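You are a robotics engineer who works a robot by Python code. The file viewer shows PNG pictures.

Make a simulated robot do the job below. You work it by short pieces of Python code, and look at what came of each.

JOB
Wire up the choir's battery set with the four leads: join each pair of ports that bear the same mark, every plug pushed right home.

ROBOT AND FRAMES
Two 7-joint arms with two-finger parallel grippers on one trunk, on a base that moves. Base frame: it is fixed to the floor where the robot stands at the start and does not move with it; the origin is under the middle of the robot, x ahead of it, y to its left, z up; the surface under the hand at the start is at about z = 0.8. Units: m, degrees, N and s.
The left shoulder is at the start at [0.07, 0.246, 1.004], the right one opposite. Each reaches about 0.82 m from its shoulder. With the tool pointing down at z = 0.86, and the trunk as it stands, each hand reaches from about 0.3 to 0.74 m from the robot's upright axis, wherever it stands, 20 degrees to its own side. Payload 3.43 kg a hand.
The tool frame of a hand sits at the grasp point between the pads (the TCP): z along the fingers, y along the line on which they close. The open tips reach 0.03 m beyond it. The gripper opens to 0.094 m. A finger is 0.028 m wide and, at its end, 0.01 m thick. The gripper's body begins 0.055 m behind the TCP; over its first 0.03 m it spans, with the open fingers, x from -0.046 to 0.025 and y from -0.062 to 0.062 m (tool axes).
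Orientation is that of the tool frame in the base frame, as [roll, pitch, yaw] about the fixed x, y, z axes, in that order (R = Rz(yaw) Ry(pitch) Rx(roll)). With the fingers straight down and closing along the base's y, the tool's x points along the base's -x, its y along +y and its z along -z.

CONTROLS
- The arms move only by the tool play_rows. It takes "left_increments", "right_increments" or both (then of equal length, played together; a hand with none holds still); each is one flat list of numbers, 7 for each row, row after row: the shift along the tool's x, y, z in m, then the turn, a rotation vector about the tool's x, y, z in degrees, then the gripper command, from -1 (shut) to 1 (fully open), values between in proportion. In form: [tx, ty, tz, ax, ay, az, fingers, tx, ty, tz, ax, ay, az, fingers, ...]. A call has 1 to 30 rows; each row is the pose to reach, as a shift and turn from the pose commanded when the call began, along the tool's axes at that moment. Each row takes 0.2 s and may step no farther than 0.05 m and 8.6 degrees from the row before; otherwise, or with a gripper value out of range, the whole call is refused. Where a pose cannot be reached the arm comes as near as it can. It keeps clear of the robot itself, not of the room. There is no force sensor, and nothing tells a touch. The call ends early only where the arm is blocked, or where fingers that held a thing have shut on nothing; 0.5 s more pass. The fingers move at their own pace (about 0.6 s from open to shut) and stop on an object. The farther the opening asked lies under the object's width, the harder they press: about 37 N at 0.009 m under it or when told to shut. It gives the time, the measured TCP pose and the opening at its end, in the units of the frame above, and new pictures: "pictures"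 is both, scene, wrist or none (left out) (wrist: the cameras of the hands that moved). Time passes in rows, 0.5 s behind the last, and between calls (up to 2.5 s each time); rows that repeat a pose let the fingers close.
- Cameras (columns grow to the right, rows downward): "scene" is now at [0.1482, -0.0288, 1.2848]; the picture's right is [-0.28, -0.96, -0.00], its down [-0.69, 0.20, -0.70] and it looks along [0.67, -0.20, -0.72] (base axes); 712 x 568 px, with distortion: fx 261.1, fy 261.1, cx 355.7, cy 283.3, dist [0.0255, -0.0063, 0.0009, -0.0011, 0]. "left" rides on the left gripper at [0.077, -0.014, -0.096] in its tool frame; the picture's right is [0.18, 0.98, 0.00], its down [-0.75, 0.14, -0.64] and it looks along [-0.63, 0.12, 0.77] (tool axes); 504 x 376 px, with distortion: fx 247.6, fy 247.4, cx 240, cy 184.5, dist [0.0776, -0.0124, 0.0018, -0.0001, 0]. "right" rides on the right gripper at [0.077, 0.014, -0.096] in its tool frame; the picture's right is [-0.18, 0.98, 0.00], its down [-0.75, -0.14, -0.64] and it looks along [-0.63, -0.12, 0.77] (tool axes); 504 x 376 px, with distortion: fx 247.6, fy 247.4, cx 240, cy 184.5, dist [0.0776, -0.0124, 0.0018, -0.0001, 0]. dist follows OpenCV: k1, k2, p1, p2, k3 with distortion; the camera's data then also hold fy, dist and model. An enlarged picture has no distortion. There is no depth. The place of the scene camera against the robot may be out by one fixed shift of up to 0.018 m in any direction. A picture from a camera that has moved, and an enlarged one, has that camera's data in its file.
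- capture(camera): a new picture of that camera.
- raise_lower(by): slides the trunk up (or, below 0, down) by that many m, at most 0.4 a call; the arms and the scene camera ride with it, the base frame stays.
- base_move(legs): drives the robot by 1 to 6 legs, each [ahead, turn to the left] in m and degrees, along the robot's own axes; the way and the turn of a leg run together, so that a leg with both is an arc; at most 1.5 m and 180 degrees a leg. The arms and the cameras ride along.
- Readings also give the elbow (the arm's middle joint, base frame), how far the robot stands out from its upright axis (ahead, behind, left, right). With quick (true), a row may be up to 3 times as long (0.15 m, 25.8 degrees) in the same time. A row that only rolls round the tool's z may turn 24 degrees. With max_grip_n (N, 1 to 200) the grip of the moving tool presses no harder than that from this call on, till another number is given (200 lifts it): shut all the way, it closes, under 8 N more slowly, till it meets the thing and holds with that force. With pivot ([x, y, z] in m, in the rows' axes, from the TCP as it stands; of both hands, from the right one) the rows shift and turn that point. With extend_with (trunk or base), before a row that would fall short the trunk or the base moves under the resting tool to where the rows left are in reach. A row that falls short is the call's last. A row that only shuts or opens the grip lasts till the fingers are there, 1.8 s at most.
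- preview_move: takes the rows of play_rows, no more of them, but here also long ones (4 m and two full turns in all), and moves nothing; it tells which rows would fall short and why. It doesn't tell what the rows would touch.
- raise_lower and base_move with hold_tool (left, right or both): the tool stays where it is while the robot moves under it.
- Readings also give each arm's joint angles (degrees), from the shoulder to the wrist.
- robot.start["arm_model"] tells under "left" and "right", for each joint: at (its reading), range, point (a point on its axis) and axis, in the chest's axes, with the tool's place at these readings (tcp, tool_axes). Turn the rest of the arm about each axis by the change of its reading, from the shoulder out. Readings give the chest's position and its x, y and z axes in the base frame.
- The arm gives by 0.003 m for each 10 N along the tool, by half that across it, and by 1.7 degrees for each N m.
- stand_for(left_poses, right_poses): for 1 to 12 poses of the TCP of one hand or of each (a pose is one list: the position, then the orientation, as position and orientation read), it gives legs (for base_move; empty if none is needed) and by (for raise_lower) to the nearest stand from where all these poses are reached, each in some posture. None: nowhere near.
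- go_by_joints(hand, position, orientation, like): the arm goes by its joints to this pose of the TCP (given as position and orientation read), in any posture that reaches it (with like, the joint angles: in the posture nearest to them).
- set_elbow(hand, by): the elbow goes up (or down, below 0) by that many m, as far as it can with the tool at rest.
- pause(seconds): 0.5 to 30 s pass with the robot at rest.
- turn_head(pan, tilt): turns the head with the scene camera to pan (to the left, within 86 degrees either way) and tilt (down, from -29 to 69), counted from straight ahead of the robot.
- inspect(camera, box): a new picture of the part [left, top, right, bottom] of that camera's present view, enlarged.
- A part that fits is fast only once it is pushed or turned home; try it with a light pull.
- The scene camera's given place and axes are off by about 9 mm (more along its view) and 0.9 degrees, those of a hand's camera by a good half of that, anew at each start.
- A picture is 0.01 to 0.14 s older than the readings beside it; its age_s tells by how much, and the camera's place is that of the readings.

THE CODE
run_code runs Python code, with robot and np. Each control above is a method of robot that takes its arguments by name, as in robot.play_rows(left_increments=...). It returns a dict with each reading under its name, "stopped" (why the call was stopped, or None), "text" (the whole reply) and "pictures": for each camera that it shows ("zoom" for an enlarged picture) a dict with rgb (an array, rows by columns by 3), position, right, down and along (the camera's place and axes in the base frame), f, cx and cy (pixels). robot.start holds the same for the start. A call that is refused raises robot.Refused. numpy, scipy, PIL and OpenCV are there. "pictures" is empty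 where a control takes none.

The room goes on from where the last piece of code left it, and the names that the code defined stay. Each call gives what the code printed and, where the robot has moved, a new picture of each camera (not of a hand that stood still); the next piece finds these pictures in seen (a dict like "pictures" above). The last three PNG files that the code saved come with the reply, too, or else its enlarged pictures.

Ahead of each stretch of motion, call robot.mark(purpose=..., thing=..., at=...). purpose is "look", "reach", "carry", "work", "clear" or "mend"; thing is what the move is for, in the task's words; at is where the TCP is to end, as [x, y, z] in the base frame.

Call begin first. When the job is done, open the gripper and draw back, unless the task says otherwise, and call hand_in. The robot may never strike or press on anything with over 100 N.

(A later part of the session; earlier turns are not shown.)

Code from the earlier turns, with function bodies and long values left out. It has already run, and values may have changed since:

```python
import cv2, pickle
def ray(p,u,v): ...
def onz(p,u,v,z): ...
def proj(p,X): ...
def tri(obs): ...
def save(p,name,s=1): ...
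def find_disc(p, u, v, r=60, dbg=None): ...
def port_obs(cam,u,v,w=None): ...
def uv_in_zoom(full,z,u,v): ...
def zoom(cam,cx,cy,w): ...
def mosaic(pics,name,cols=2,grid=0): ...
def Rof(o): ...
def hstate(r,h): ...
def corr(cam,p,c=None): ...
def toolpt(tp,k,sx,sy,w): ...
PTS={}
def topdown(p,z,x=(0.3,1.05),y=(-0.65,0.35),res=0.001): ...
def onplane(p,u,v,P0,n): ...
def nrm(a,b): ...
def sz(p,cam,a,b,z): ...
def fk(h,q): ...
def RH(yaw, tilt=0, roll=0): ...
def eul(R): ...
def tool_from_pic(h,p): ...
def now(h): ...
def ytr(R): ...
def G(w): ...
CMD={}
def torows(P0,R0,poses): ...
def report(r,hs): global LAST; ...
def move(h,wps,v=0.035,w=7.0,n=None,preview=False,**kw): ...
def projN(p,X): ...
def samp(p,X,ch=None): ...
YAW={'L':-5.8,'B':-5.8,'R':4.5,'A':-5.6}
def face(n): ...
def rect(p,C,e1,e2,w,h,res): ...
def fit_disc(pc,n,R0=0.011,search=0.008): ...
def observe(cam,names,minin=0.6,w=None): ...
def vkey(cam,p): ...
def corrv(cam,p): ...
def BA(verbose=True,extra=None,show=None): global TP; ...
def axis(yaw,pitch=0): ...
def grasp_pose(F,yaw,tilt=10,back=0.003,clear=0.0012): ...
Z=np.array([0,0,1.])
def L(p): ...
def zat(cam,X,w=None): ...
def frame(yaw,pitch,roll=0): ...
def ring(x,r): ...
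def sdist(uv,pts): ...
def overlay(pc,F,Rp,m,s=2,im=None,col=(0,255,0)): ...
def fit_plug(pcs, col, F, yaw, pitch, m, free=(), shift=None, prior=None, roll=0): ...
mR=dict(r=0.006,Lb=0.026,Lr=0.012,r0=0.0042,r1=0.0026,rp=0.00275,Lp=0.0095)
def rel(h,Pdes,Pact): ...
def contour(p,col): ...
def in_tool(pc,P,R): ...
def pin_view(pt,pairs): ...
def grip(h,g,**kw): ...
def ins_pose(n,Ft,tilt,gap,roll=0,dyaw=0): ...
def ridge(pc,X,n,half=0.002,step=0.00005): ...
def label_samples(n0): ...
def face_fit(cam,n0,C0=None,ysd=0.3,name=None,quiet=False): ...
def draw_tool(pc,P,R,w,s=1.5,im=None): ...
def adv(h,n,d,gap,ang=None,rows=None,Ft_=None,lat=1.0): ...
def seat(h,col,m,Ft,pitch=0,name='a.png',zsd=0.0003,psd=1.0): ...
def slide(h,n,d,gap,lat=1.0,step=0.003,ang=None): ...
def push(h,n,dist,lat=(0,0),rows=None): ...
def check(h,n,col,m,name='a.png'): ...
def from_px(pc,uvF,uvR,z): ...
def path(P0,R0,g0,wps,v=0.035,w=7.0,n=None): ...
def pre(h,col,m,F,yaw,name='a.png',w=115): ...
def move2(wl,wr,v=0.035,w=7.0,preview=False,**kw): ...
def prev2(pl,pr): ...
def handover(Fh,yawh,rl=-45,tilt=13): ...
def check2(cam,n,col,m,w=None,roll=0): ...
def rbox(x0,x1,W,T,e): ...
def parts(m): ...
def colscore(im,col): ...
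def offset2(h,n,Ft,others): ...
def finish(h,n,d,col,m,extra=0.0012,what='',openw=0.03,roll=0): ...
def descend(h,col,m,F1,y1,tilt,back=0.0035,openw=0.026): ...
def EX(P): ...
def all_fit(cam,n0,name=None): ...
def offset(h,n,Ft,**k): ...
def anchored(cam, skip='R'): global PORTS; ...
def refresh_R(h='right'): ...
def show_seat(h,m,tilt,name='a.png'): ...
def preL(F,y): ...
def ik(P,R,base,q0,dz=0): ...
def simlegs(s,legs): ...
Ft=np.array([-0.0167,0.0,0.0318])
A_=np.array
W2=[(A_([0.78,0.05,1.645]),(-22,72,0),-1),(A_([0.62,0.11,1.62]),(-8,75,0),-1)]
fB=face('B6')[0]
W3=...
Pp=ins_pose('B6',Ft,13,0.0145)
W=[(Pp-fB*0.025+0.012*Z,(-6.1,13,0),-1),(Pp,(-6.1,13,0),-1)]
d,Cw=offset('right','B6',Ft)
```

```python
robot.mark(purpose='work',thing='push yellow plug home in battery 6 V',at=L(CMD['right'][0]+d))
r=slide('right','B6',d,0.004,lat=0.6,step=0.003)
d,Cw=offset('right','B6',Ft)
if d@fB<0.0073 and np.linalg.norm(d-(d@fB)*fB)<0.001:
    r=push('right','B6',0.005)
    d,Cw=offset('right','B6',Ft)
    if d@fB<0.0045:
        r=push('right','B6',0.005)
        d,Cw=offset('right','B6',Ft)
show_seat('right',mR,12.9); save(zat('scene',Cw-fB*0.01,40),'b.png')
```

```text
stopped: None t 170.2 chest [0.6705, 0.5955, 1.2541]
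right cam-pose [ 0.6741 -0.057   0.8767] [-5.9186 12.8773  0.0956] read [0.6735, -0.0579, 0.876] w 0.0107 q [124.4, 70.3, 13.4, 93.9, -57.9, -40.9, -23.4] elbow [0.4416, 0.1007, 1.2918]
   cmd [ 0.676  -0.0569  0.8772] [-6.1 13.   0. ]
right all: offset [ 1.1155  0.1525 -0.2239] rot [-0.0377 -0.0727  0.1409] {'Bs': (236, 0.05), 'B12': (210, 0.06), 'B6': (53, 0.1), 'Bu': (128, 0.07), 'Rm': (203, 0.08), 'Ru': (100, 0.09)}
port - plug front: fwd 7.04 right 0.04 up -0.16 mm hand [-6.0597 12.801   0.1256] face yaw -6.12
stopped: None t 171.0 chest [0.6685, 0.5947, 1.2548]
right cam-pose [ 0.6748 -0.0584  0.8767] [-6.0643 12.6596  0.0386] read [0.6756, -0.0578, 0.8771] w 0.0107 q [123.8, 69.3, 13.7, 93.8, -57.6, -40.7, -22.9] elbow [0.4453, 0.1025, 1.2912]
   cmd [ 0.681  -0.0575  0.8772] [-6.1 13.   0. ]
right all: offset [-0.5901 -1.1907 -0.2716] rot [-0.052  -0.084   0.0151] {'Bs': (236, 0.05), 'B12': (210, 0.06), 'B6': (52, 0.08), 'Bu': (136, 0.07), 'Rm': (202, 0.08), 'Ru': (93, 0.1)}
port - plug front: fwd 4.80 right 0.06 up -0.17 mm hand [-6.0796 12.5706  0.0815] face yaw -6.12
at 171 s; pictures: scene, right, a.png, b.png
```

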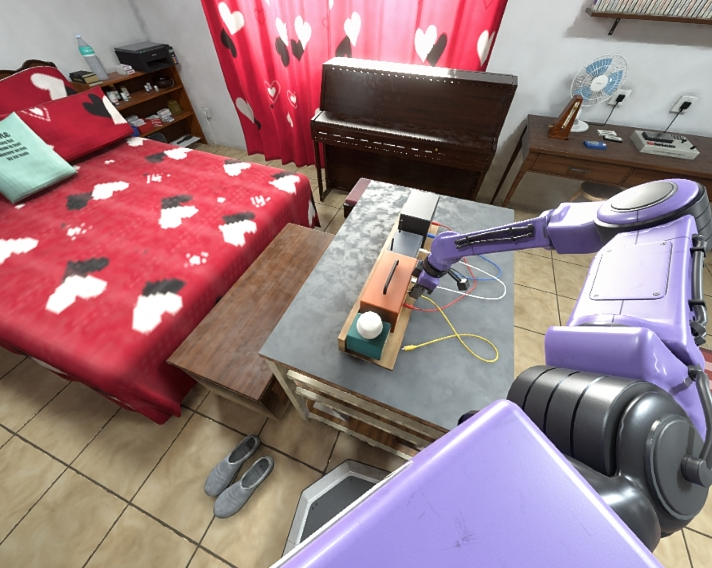

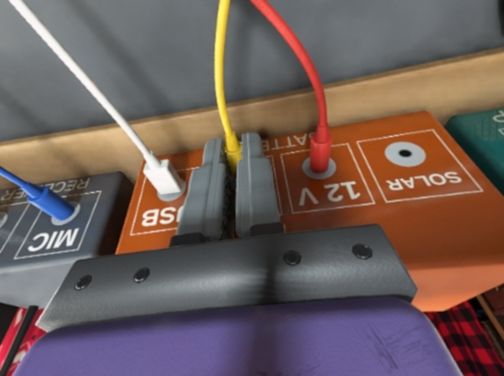

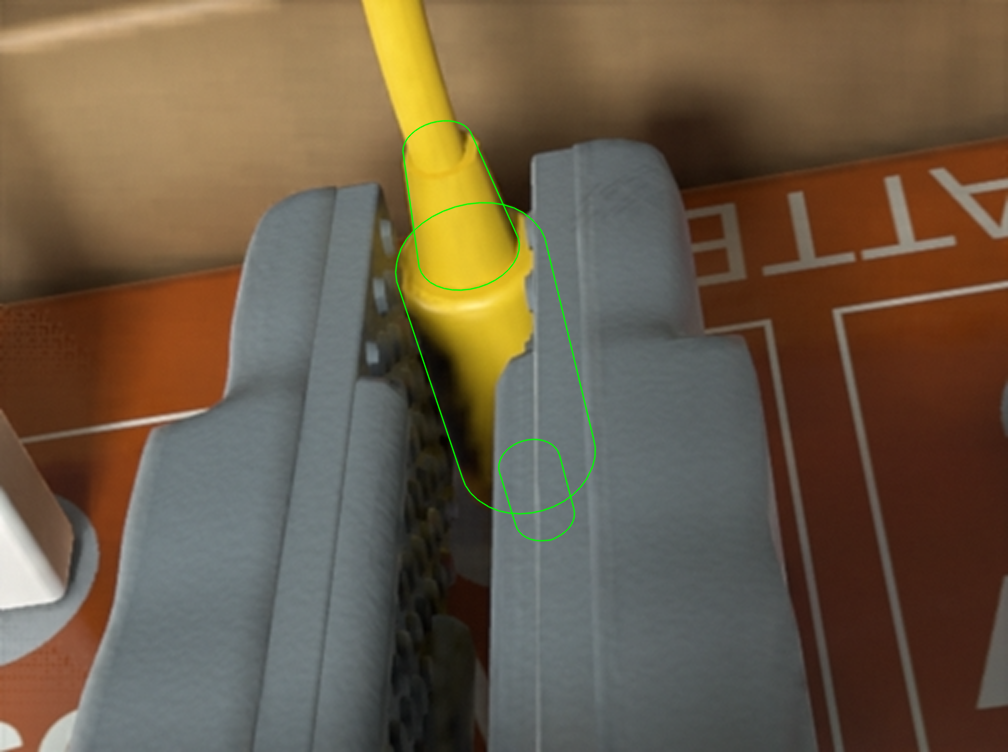

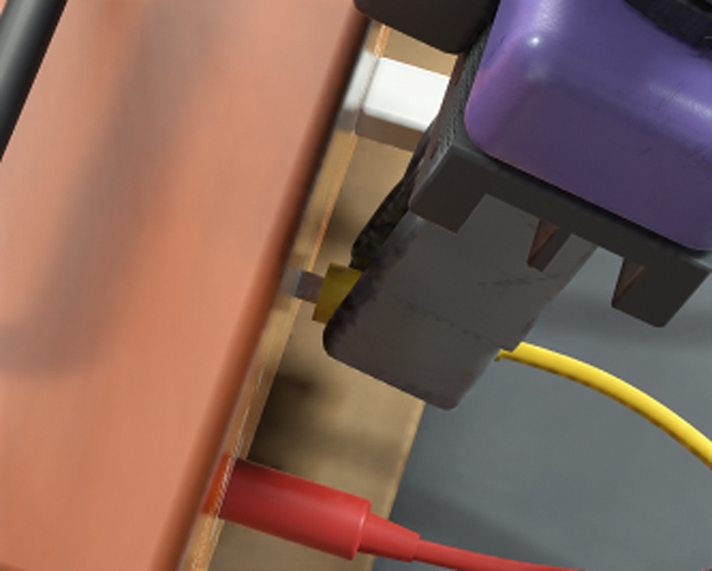

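```python
r=push('right','B6',0.004)
d,Cw=offset('right','B6',Ft)
if d@fB<0.003:
    r=push('right','B6',0.0042)
    d,Cw=offset('right','B6',Ft)
save(zat('scene',Cw-fB*0.01,40),'b.png')
```

```text
stopped: None t 171.9 chest [0.6682, 0.595, 1.2548]
right cam-pose [ 0.68   -0.0577  0.878 ] [-6.0842 12.5908  0.1814] read [0.6796, -0.0579, 0.8757] w 0.0107 q [122.7, 68.3, 14.5, 93.3, -56.8, -40.5, -23.0] elbow [0.4481, 0.098, 1.2891]
   cmd [ 0.685  -0.0579  0.8772] [-6.1 13.   0. ]
right all: offset [0.0609 0.1256 0.9392] rot [ 0.0234 -0.1626  0.015 ] {'Bs': (236, 0.05), 'B12': (210, 0.06), 'B6': (51, 0.06), 'Bu': (142, 0.07), 'Rm': (203, 0.07), 'Ru': (69, 0.1)}
port - plug front: fwd 0.23 right 0.06 up -0.18 mm hand [-6.0997 12.4316  0.1408] face yaw -6.12
stopped: None t 172.9 chest [0.668, 0.5963, 1.2541]
right cam-pose [ 0.6804 -0.0579  0.8767] [-5.9836 12.2694  0.2036] read [0.6798, -0.0579, 0.8758] w 0.0107 q [122.3, 67.6, 14.7, 93.0, -56.4, -40.6, -22.7] elbow [0.4505, 0.0927, 1.2916]
   cmd [ 0.6891 -0.0584  0.8772] [-6.1 13.   0. ]
right all: offset [ 0.3079 -0.0674 -0.444 ] rot [ 0.0234 -0.1058  0.1175] {'Bs': (236, 0.05), 'B12': (210, 0.06), 'B6': (51, 0.07), 'Bu': (142, 0.07), 'Rm': (203, 0.08), 'Ru': (69, 0.1)}
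port - plug front: fwd 0.21 right 0.07 up -0.19 mm hand [-6.1014 12.1666  0.1692] face yaw -6.12
at 173 s; pictures: scene, right, b.png
```

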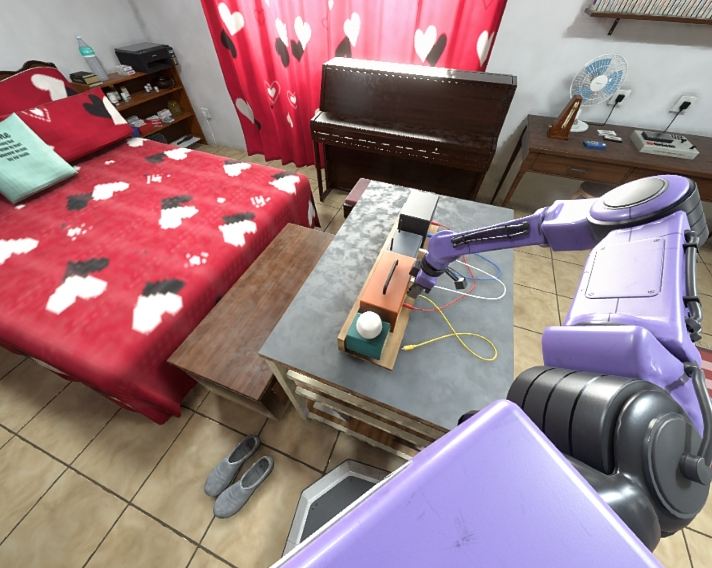

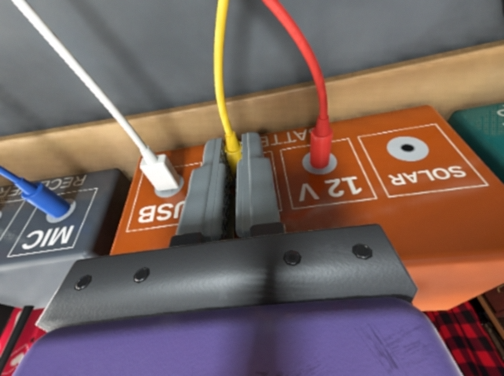

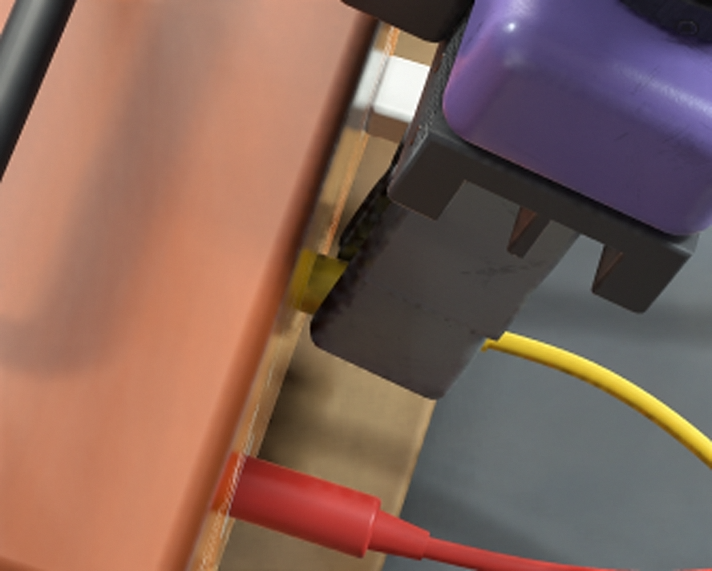

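```python
import inspect as _i
robot.mark(purpose='work',thing='yellow plug in battery 6 V: light pull test',at=L(CMD['right'][0]-face('B6')[0]*0.008))
d=finish('right','B6',d,'yellow',mR,extra=0,what='yellow plug in battery 6 V',openw=0.026)
```

```text
stopped: None t 174.0 chest [0.671, 0.5934, 1.2545]
right cam-pose [ 0.6805 -0.0588  0.877 ] [-5.7994 13.0169  0.2238] read [0.6794, -0.0579, 0.8755] w 0.0107 q [124.0, 69.4, 13.5, 93.9, -57.3, -40.4, -23.5] elbow [0.4445, 0.0994, 1.2889]
   cmd [ 0.6787 -0.0572  0.8772] [-6.1 13.   0. ]
right all: offset [ 0.7912 -0.8975  0.109 ] rot [ 0.0635 -0.2789  0.1249] {'Bs': (236, 0.05), 'B12': (210, 0.06), 'B6': (51, 0.07), 'Bu': (142, 0.07), 'Rm': (204, 0.07), 'Ru': (67, 0.08)}
port - plug front: fwd 0.26 right 0.06 up -0.19 mm hand [-5.9252 12.7459  0.1321] face yaw -6.12
stopped: None t 174.8 chest [0.6711, 0.5938, 1.2546]
right cam-pose [ 0.6794 -0.0582  0.8784] [-5.8664 13.0341  0.1466] read [0.6789, -0.0592, 0.8773] w 0.0254 q [123.7, 69.4, 13.8, 93.6, -57.0, -40.4, -23.8] elbow [0.4445, 0.0994, 1.2889]
   cmd [ 0.6787 -0.0572  0.8772] [-6.1 13.   0. ]
F [ 0.7046 -0.0604  0.851 ] yaw -5.34 pitch 1.81 sd [0.32 0.06 0.1  0.16 0.86] {} shifts [ 0.0007 -0.0004] [295]
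   right B6 gap -0.63 right 0.07 up 0.04
at 175 s; pictures: scene, right, left, a.png
```

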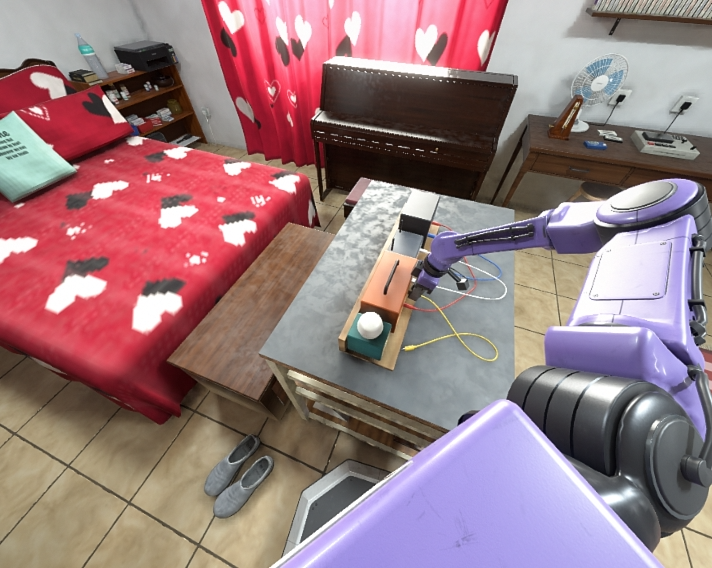

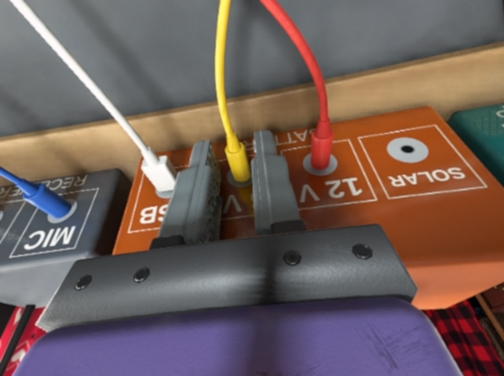

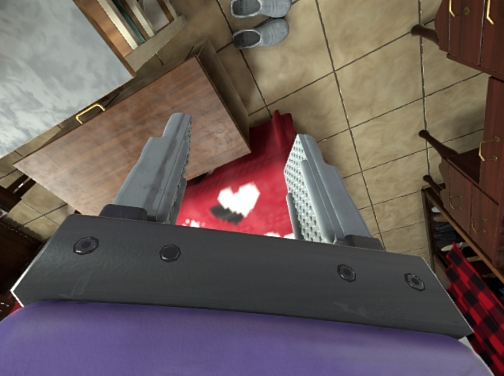

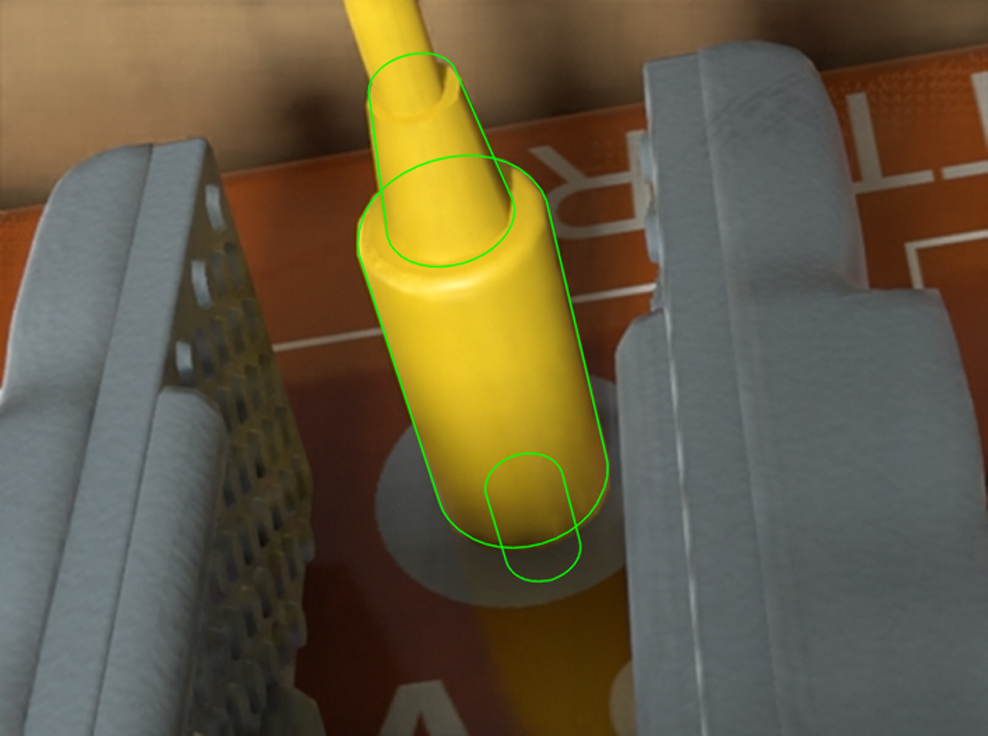

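```python
pz=zoom('scene',410,347,50); save(pz,'a.png',1.4)
pw=zoom('scene',420,330,180); save(pw,'b.png',1.4)
```

```text
at 175 s; pictures: a.png, b.png
```

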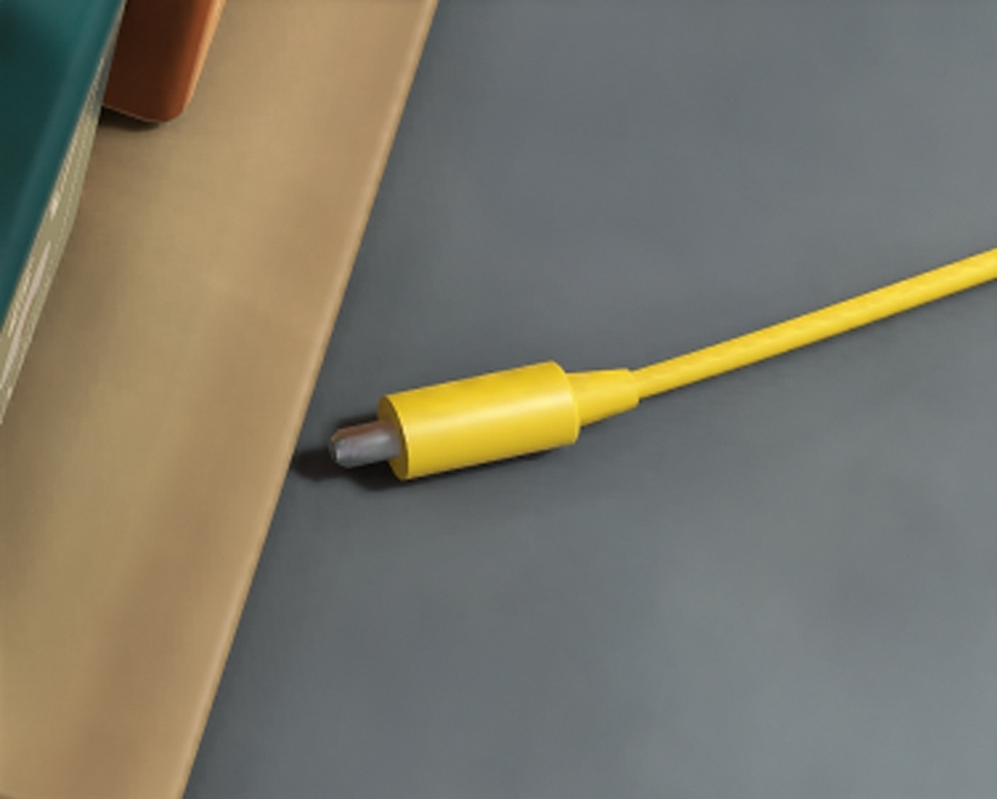

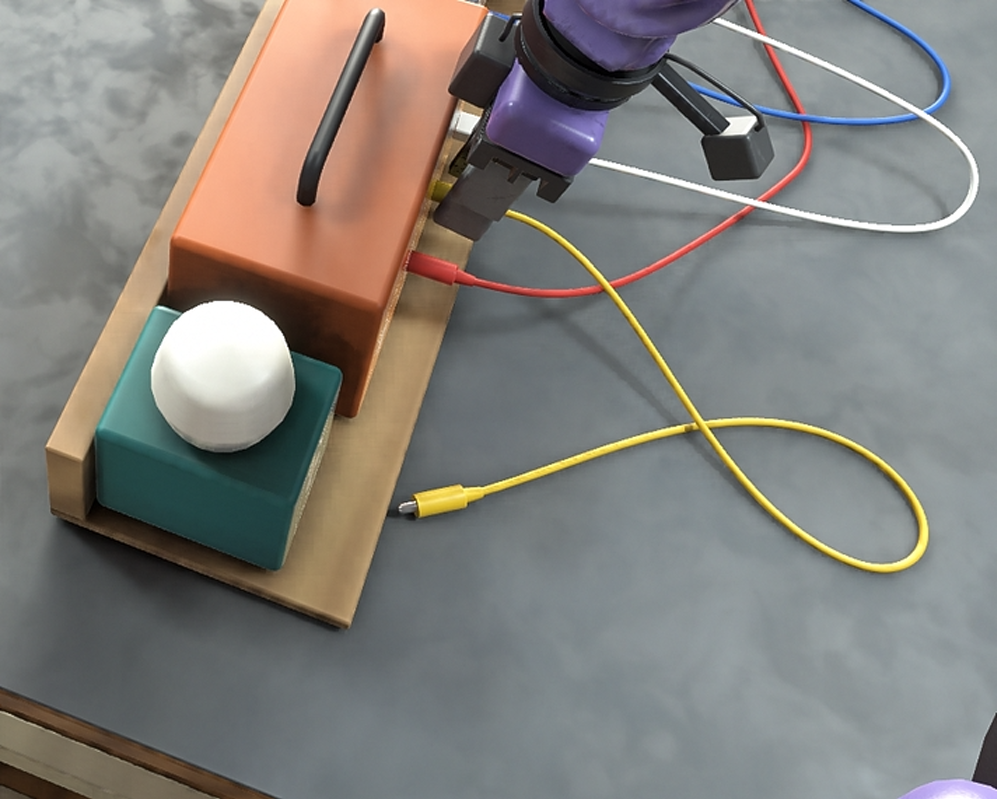

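```python
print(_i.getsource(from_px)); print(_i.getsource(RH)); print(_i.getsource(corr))
pc=corr('scene',pz)
F,yaw=from_px(pc,np.array([393,438])/1.4,np.array([636,386])/1.4,0.806); print(F,yaw)
F,yaw,p,_=fit_plug([pc],'yellow',F,yaw,0,mR,prior=lambda F,y,p:[p/0.1,(F[2]-0.806)/0.0005])
save(overlay(pc,F,frame(yaw,0),mR,s=1.4),'a.png')
pcw=corr('scene',pw)
def onz(pc,uv,z):
    uv=np.array(uv,float); dv=np.array(pc['along'])+np.array(pc['right'])*(uv[0]-pc['cx'])/pc['f']+np.array(pc['down'])*(uv[1]-pc['cy'])/pc['f']
    return np.array(pc['position'])+dv*(z-pc['position'][2])/dv[2]
for nm,uv,z in [('board edge a',(352,618),0.812),('board edge b',(470,262),0.812),('lamp FL top',(295,487),0.89),('lamp FR top',(341,372),0.89),('lamp BL top',(95,432),0.89),('lamp BR top',(160,306),0.89),('lamp FL bot',(280,570),0.812),('bat FL top',(381,305),0.917),('bat FL bot',(356,417),0.812)]:
    print(nm,onz(pcw,np.array(uv)/1.4,z))
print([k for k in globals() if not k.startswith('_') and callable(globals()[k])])
```

```text
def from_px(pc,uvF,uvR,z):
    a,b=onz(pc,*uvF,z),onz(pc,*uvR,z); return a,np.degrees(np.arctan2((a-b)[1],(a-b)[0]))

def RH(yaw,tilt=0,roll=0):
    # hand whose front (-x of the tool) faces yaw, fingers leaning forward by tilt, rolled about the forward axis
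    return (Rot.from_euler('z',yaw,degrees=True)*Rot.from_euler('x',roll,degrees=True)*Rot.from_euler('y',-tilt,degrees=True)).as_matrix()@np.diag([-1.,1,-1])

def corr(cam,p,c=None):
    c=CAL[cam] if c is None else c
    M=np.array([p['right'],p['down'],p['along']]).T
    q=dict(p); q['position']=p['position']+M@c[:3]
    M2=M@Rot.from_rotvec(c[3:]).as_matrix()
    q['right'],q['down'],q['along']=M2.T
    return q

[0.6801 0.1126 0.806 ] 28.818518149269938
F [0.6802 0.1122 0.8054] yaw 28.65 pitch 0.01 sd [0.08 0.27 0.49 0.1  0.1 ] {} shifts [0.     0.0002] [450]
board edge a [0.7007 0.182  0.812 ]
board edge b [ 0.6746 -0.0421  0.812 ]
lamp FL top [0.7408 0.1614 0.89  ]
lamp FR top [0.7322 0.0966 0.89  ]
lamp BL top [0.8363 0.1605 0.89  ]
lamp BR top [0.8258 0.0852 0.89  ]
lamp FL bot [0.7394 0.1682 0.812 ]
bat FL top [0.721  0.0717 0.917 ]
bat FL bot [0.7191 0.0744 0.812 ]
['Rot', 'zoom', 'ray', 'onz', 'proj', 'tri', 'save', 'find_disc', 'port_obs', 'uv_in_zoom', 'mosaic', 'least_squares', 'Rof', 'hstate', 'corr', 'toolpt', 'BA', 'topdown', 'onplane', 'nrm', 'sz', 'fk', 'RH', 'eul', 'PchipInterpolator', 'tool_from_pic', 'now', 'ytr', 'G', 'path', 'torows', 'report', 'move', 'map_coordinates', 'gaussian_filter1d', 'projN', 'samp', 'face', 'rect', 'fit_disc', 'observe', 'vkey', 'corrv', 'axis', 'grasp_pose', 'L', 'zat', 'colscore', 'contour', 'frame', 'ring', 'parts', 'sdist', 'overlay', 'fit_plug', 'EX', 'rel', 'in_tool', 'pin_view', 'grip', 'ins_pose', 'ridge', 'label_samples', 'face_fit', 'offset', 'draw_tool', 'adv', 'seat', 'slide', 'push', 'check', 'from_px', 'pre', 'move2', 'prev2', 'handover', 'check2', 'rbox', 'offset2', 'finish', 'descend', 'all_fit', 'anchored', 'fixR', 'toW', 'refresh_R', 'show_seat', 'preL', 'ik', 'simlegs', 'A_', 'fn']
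at 175 s; pictures: a.png
```

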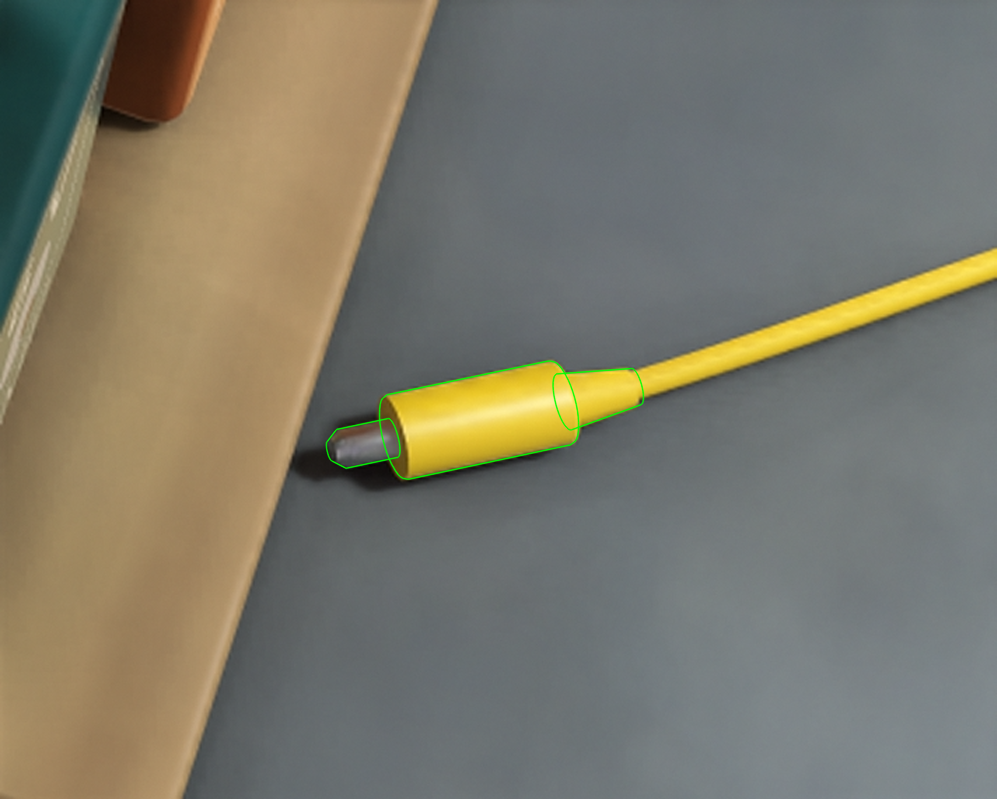

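```python
def onz(pc,u,v,z):
    dv=np.array(pc['along'])+np.array(pc['right'])*(u-pc['cx'])/pc['f']+np.array(pc['down'])*(v-pc['cy'])/pc['f']
    return np.array(pc['position'])+dv*(z-pc['position'][2])/dv[2]
print(from_px(pc,np.array([393,438])/1.4,np.array([636,386])/1.4,0.806))
Fy2,yy2=F.copy(),yaw; Fy2[2]=0.806
fB=face('B6')[0]; P0=CMD['right'][0]; TL=18
gp=grasp_pose(Fy2,yy2,TL,back=0.0045,clear=0.0008); print(gp)
hov=gp+0.02*Z-axis(yy2)*0.003
wps=[(P0-fB*0.010+0.030*Z,(-6.1,13.5,0),G(0.026)),(A_(0.660,0.02,0.915) if False else np.array([0.660,0.02,0.912]),(10,16,0),G(0.026)),(hov,(yy2,TL,0),G(0.0225))]
move('right',wps,preview=True)
Ft0=RH(yy2,TL).T@(Fy2-gp); print(Ft0)
prev2(None,wps+[(gp,(yy2,TL,0),G(0.0225)),(ins_pose('L6',Ft0,TL,0.03),(-6.1,TL,0),-1),(ins_pose('L6',Ft0,TL,-0.01),(-6.1,TL,0),-1)])
```

```text
(array([0.6801, 0.1126, 0.806 ]), np.float64(28.818518149269938))
[0.6566 0.0993 0.8336]
8 rows; every row is in reach
[-0.0171  0.      0.0346]
every row is in reach
at 175 s; pictures: scene
```

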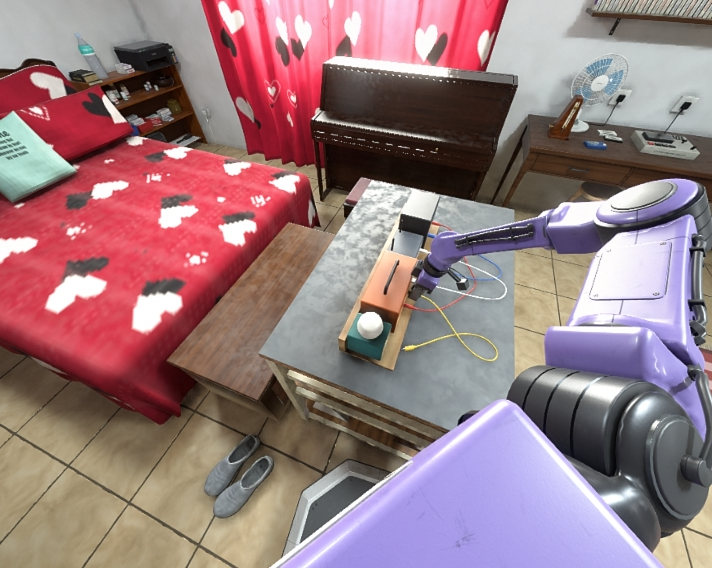

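```python
def rayd(pc,u,v):
    dv=np.array(pc['along'])+np.array(pc['right'])*(u-pc['cx'])/pc['f']+np.array(pc['down'])*(v-pc['cy'])/pc['f']; return dv/np.linalg.norm(dv)
fL,e1L,_=face('L6'); o=pcw['position']
dv=rayd(pcw,223/1.4,376/1.4); t=((PTS['L6']-o)@e1L)/(dv@e1L); Cg=o+dv*t
rg=t*np.linalg.norm(rayd(pcw,295/1.4,380/1.4)-rayd(pcw,151/1.4,372/1.4))/2
print('globe',Cg,rg,'front behind face',(Cg-PTS['L6'])@fL-rg)
P,R=now('right')
z=zat('scene',P+R@[-0.02,0,-0.05],80); pcz=corr('scene',z)
im=cv2.resize(z['rgb'].astype(np.uint8),None,fx=1.5,fy=1.5,interpolation=cv2.INTER_CUBIC)
for y,c in((0.02,(0,255,0)),):
  for x in np.arange(-0.08,0.021,0.01):
    for zz in np.arange(-0.16,0.031,0.01):
        uv=projN(pcz,(P+R@[x,y,zz])[None])[0]*1.5
        cv2.circle(im,(int(uv[0]),int(uv[1])),3 if (round(x*100)%5==0 and round(zz*100)%5==0) else 1,c,-1)
save(im,'a.png')
```

```text
globe [0.785  0.1231 0.9045] 0.03367470109199437 front behind face 0.018027373201054
at 175 s; pictures: a.png
```

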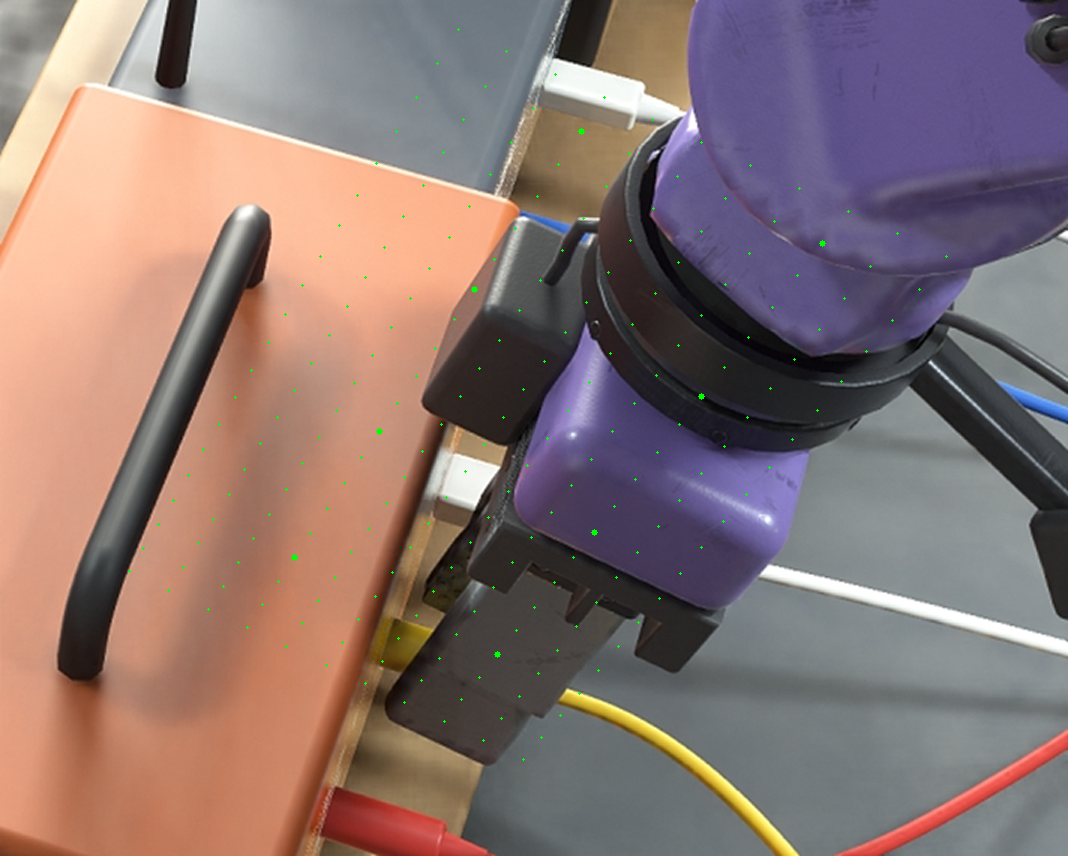

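```python
TL=14
gp=grasp_pose(Fy2,yy2,TL,back=0.0045,clearance=0) if False else grasp_pose(Fy2,yy2,TL,back=0.0045,clear=0.0008)
hov=gp+0.02*Z-axis(yy2)*0.003
wps=[(P0-fB*0.010+0.030*Z,(-6.1,13,0),G(0.026)),(np.array([0.660,0.02,0.912]),(10,14,0),G(0.0225)),(hov,(yy2,TL,0),G(0.0225))]
robot.mark(purpose='reach',thing='second plug of the yellow lead',at=L(gp))
r=move('right',wps,v=0.028)
F2,y2,_=pre('right','yellow',mR,Fy2,yy2)
save(zat('scene',Fy2+0.015*Z,80),'b.png',1.3)
```

```text
stopped: None t 177.1 chest [0.6719, 0.5938, 1.2553]
right cam-pose [0.6556 0.0976 0.8548] [28.7464 14.0703  0.1291] read [0.6561, 0.0969, 0.8539] w 0.0227 q [141.0, 69.3, -12.1, 118.9, -78.0, -29.5, -39.0] elbow [0.4251, 0.1101, 1.3125]
   cmd [0.6555 0.0987 0.8532] [28.6547 14.      0.    ]
F [0.6784 0.1108 0.8072] yaw 28.84 pitch 0.04 sd [0.28 0.1  0.31 0.1  0.1 ] {} shifts [0.     0.0003] [274]
F in tool [-0.0139  0.0005  0.0526] ahead of corner 5.6 rear corner over table 21.2
at 177 s; pictures: scene, right, a.png, b.png
```

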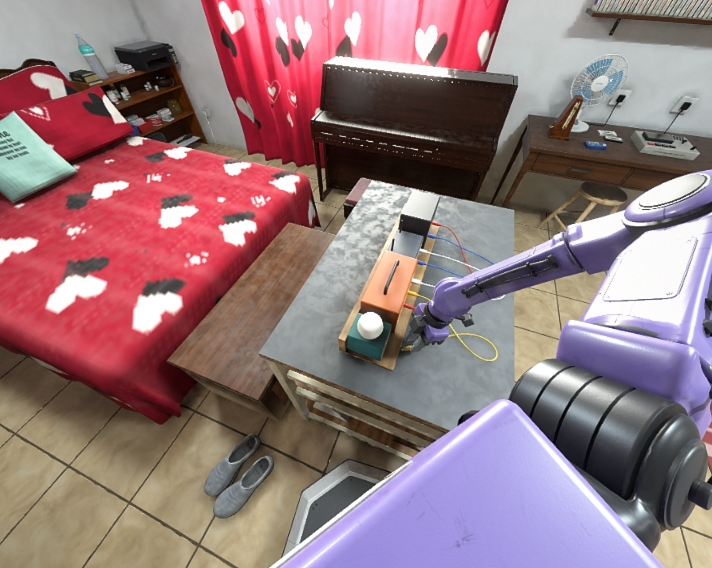

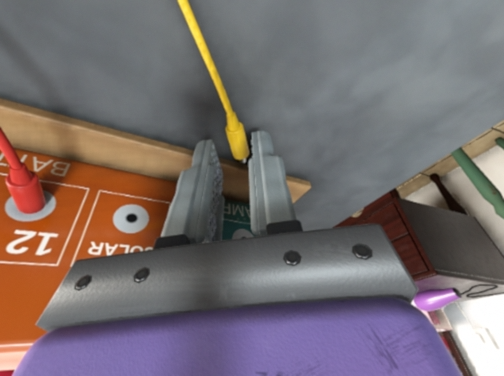

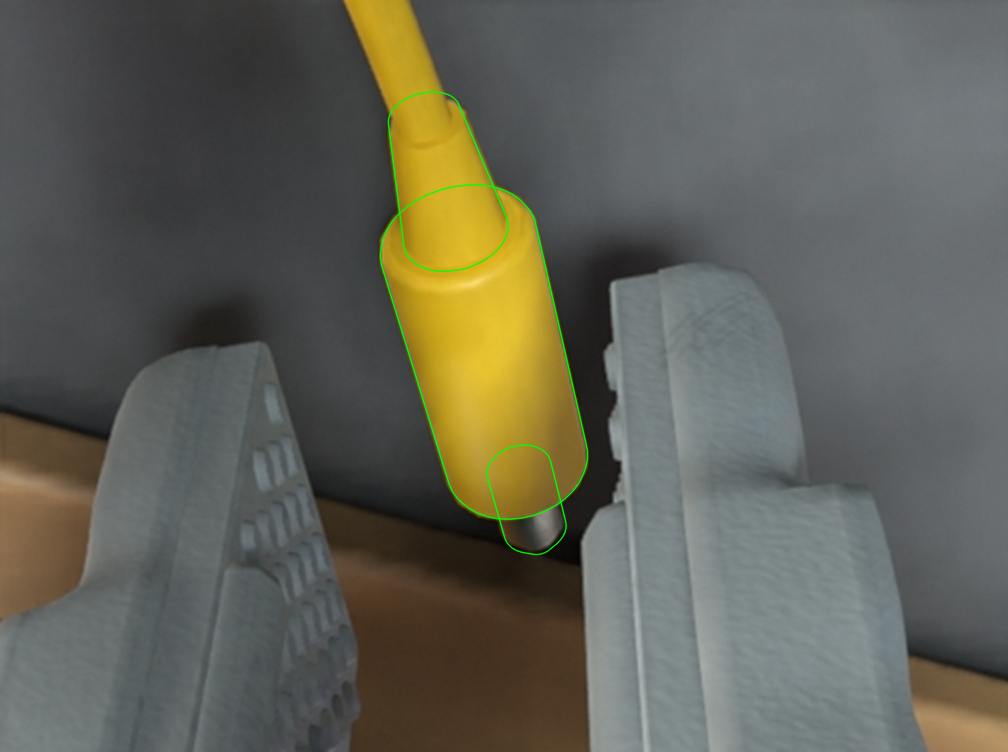

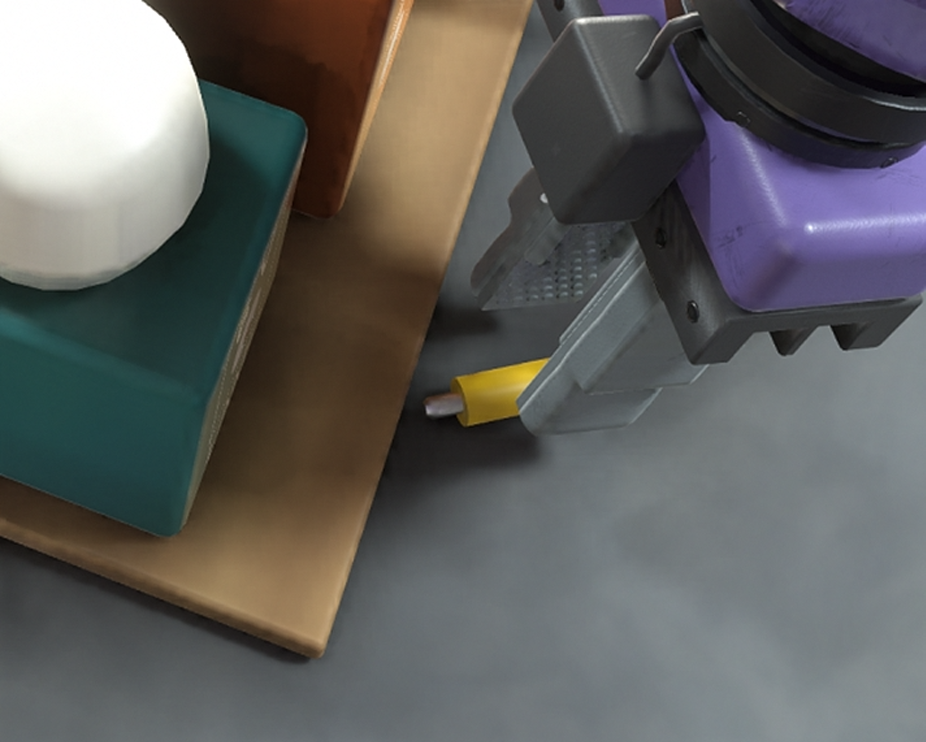

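```python
Ft=descend('right','yellow',mR,F2,y2,TL,back=0.004,openw=0.0225)
save(zat('scene',Fy2+0.01*Z,60),'b.png',1.3)
```

```text
F [0.6784 0.1108 0.8071] yaw 28.79 pitch 0.04 sd [0.3  0.1  0.34 0.1  0.1 ] {} shifts [0.     0.0003] [268]
F in tool [-0.014   0.0005  0.0527] ahead of corner 5.7 rear corner over table 21.2
stopped: None t 178.3 chest [0.6715, 0.5944, 1.2544]
right cam-pose [0.6577 0.0994 0.8326] [28.8778 13.9558  0.0306] read [0.6569, 0.0982, 0.8316] w 0.0228 q [131.2, 71.7, -4.0, 116.3, -82.2, -29.2, -37.0] elbow [0.4239, 0.1062, 1.2936]
   cmd [0.6567 0.1    0.8325] [28.7889 14.      0.    ]
F [0.6805 0.1111 0.805 ] yaw 28.76 pitch 0.01 sd [0.28 0.08 0.32 0.1  0.1 ] {} shifts [ 0.     -0.0001] [416]
F in tool [-0.0182 -0.0008  0.033 ] ahead of corner 5.0 rear corner over table 1.2
stopped: None t 178.8 chest [0.6715, 0.5941, 1.2543]
right cam-pose [0.6577 0.0993 0.8326] [28.8971 13.9283 -0.018 ] read [0.6569, 0.0981, 0.8316] w 0.0107 q [131.3, 71.6, -4.2, 116.4, -82.3, -29.1, -36.8] elbow [0.4239, 0.1062, 1.2936]
   cmd [0.6567 0.1    0.8325] [28.7889 14.      0.    ]
F [0.68   0.1119 0.8049] yaw 29.46 pitch -0.06 sd [0.19 0.08 0.17 0.15 0.29] {} shifts [ 0.0002 -0.0001] [255]
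seat [-0.0182  0.0002  0.033 ] was [-0.0182  0.      0.033 ]
at 179 s; pictures: scene, right, a.png, b.png
```

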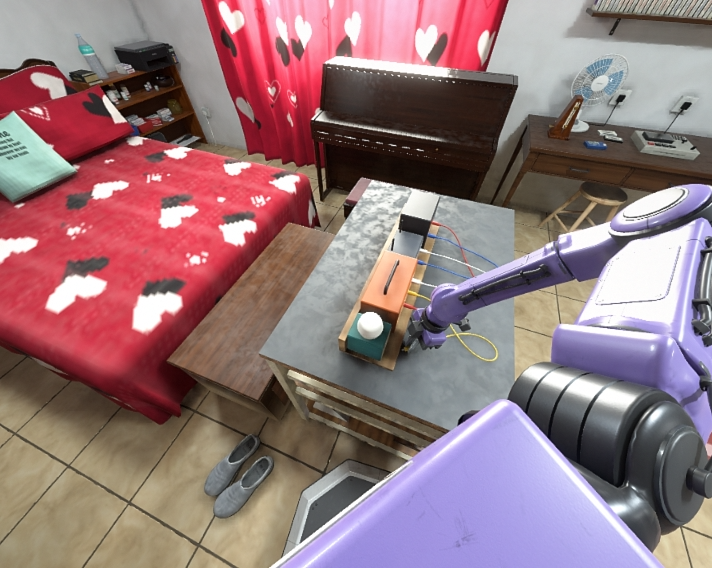

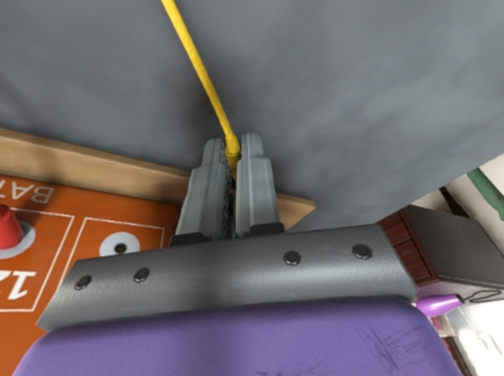

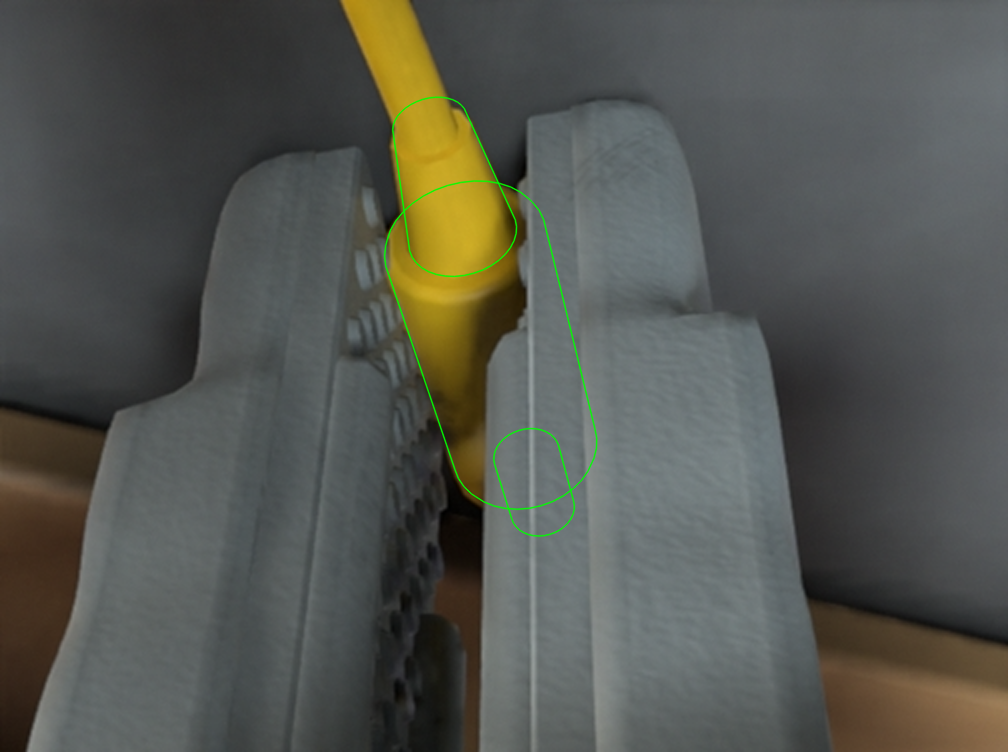

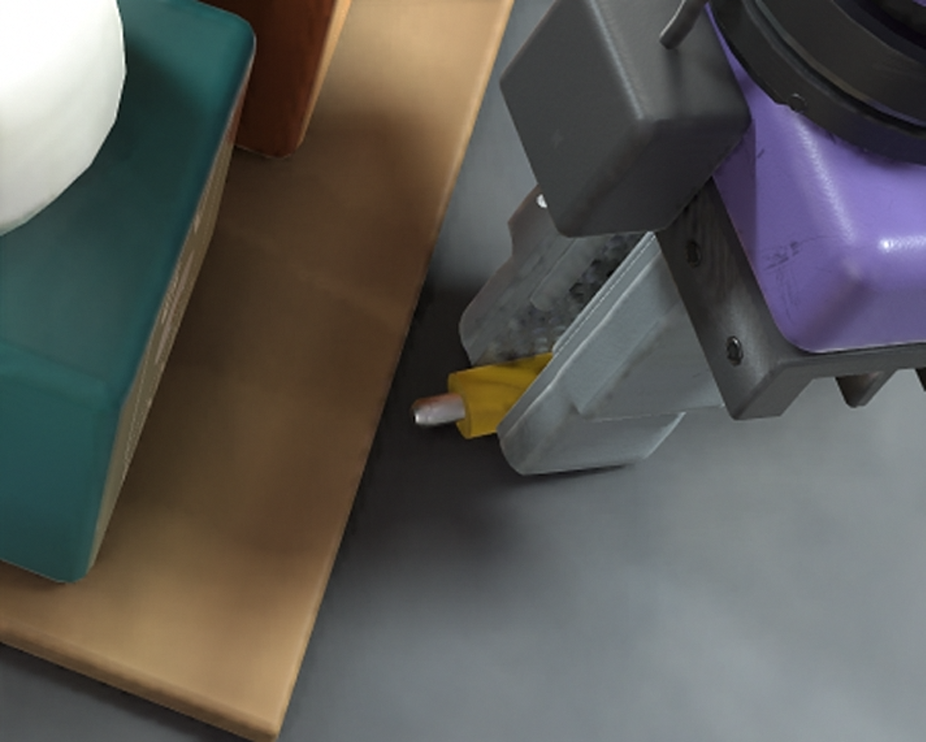

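```python
Pi=ins_pose('L6',Ft,TL,0.0155); P0=CMD['right'][0]; yL=YAW['L']; print(Pi,yL)
robot.mark(purpose='carry',thing='yellow plug to the lamp 6 V port',at=L(Pi))
wps=[(P0+0.026*Z,(24,TL,0),-1),(Pi-fL*0.014,(yL+3,TL,0),-1),(Pi,(yL,TL,0),-1)]
r=move('right',wps,v=0.02,w=6)
d,Cw=offset('right','L6',Ft)
Cl,rot=face_fit('right','L6',ysd=1.0)
P,R=now('right'); print('lamp only',np.array(face('L6'))@(Cl-P-R@Ft)*1e3)
show_seat('right',mR,TL)
save(zat('scene',PTS['L6']-fL*0.01,50),'b.png',1.3)
```

```text
[0.6927 0.133  0.8771] -6.115027450795116
stopped: None t 181.2 chest [0.6715, 0.594, 1.2549]
right cam-pose [0.692  0.1298 0.8768] [-5.7421 13.9866  0.1863] read [0.6916, 0.1298, 0.8777] w 0.0107 q [145.2, 75.7, -10.0, 130.6, -109.2, -40.7, 30.3] elbow [0.4033, 0.1211, 1.2947]
   cmd [0.6927 0.133  0.8771] [-6.115 14.     0.   ]
right all: offset [-0.0727 -0.9304 -0.9863] rot [-0.1879 -0.0801  0.0823] {'L6': (56, 0.05), 'Bs': (236, 0.06), 'B12': (208, 0.05), 'B6': (99, 0.06)}
port - plug front: fwd 15.89 right -2.05 up -0.62 mm hand [-5.825  13.888   0.3652] face yaw -6.12
right L6 offset mm [ 0.4747 -0.9344 -1.3184] rot [-0.0649 -0.0044 -0.1093] sd [0.56 0.05 0.39] inl 52 / 54 rms 0.039
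lamp only [16.4341 -2.1016 -0.9537]
at 181 s; pictures: scene, right, a.png, b.png
```

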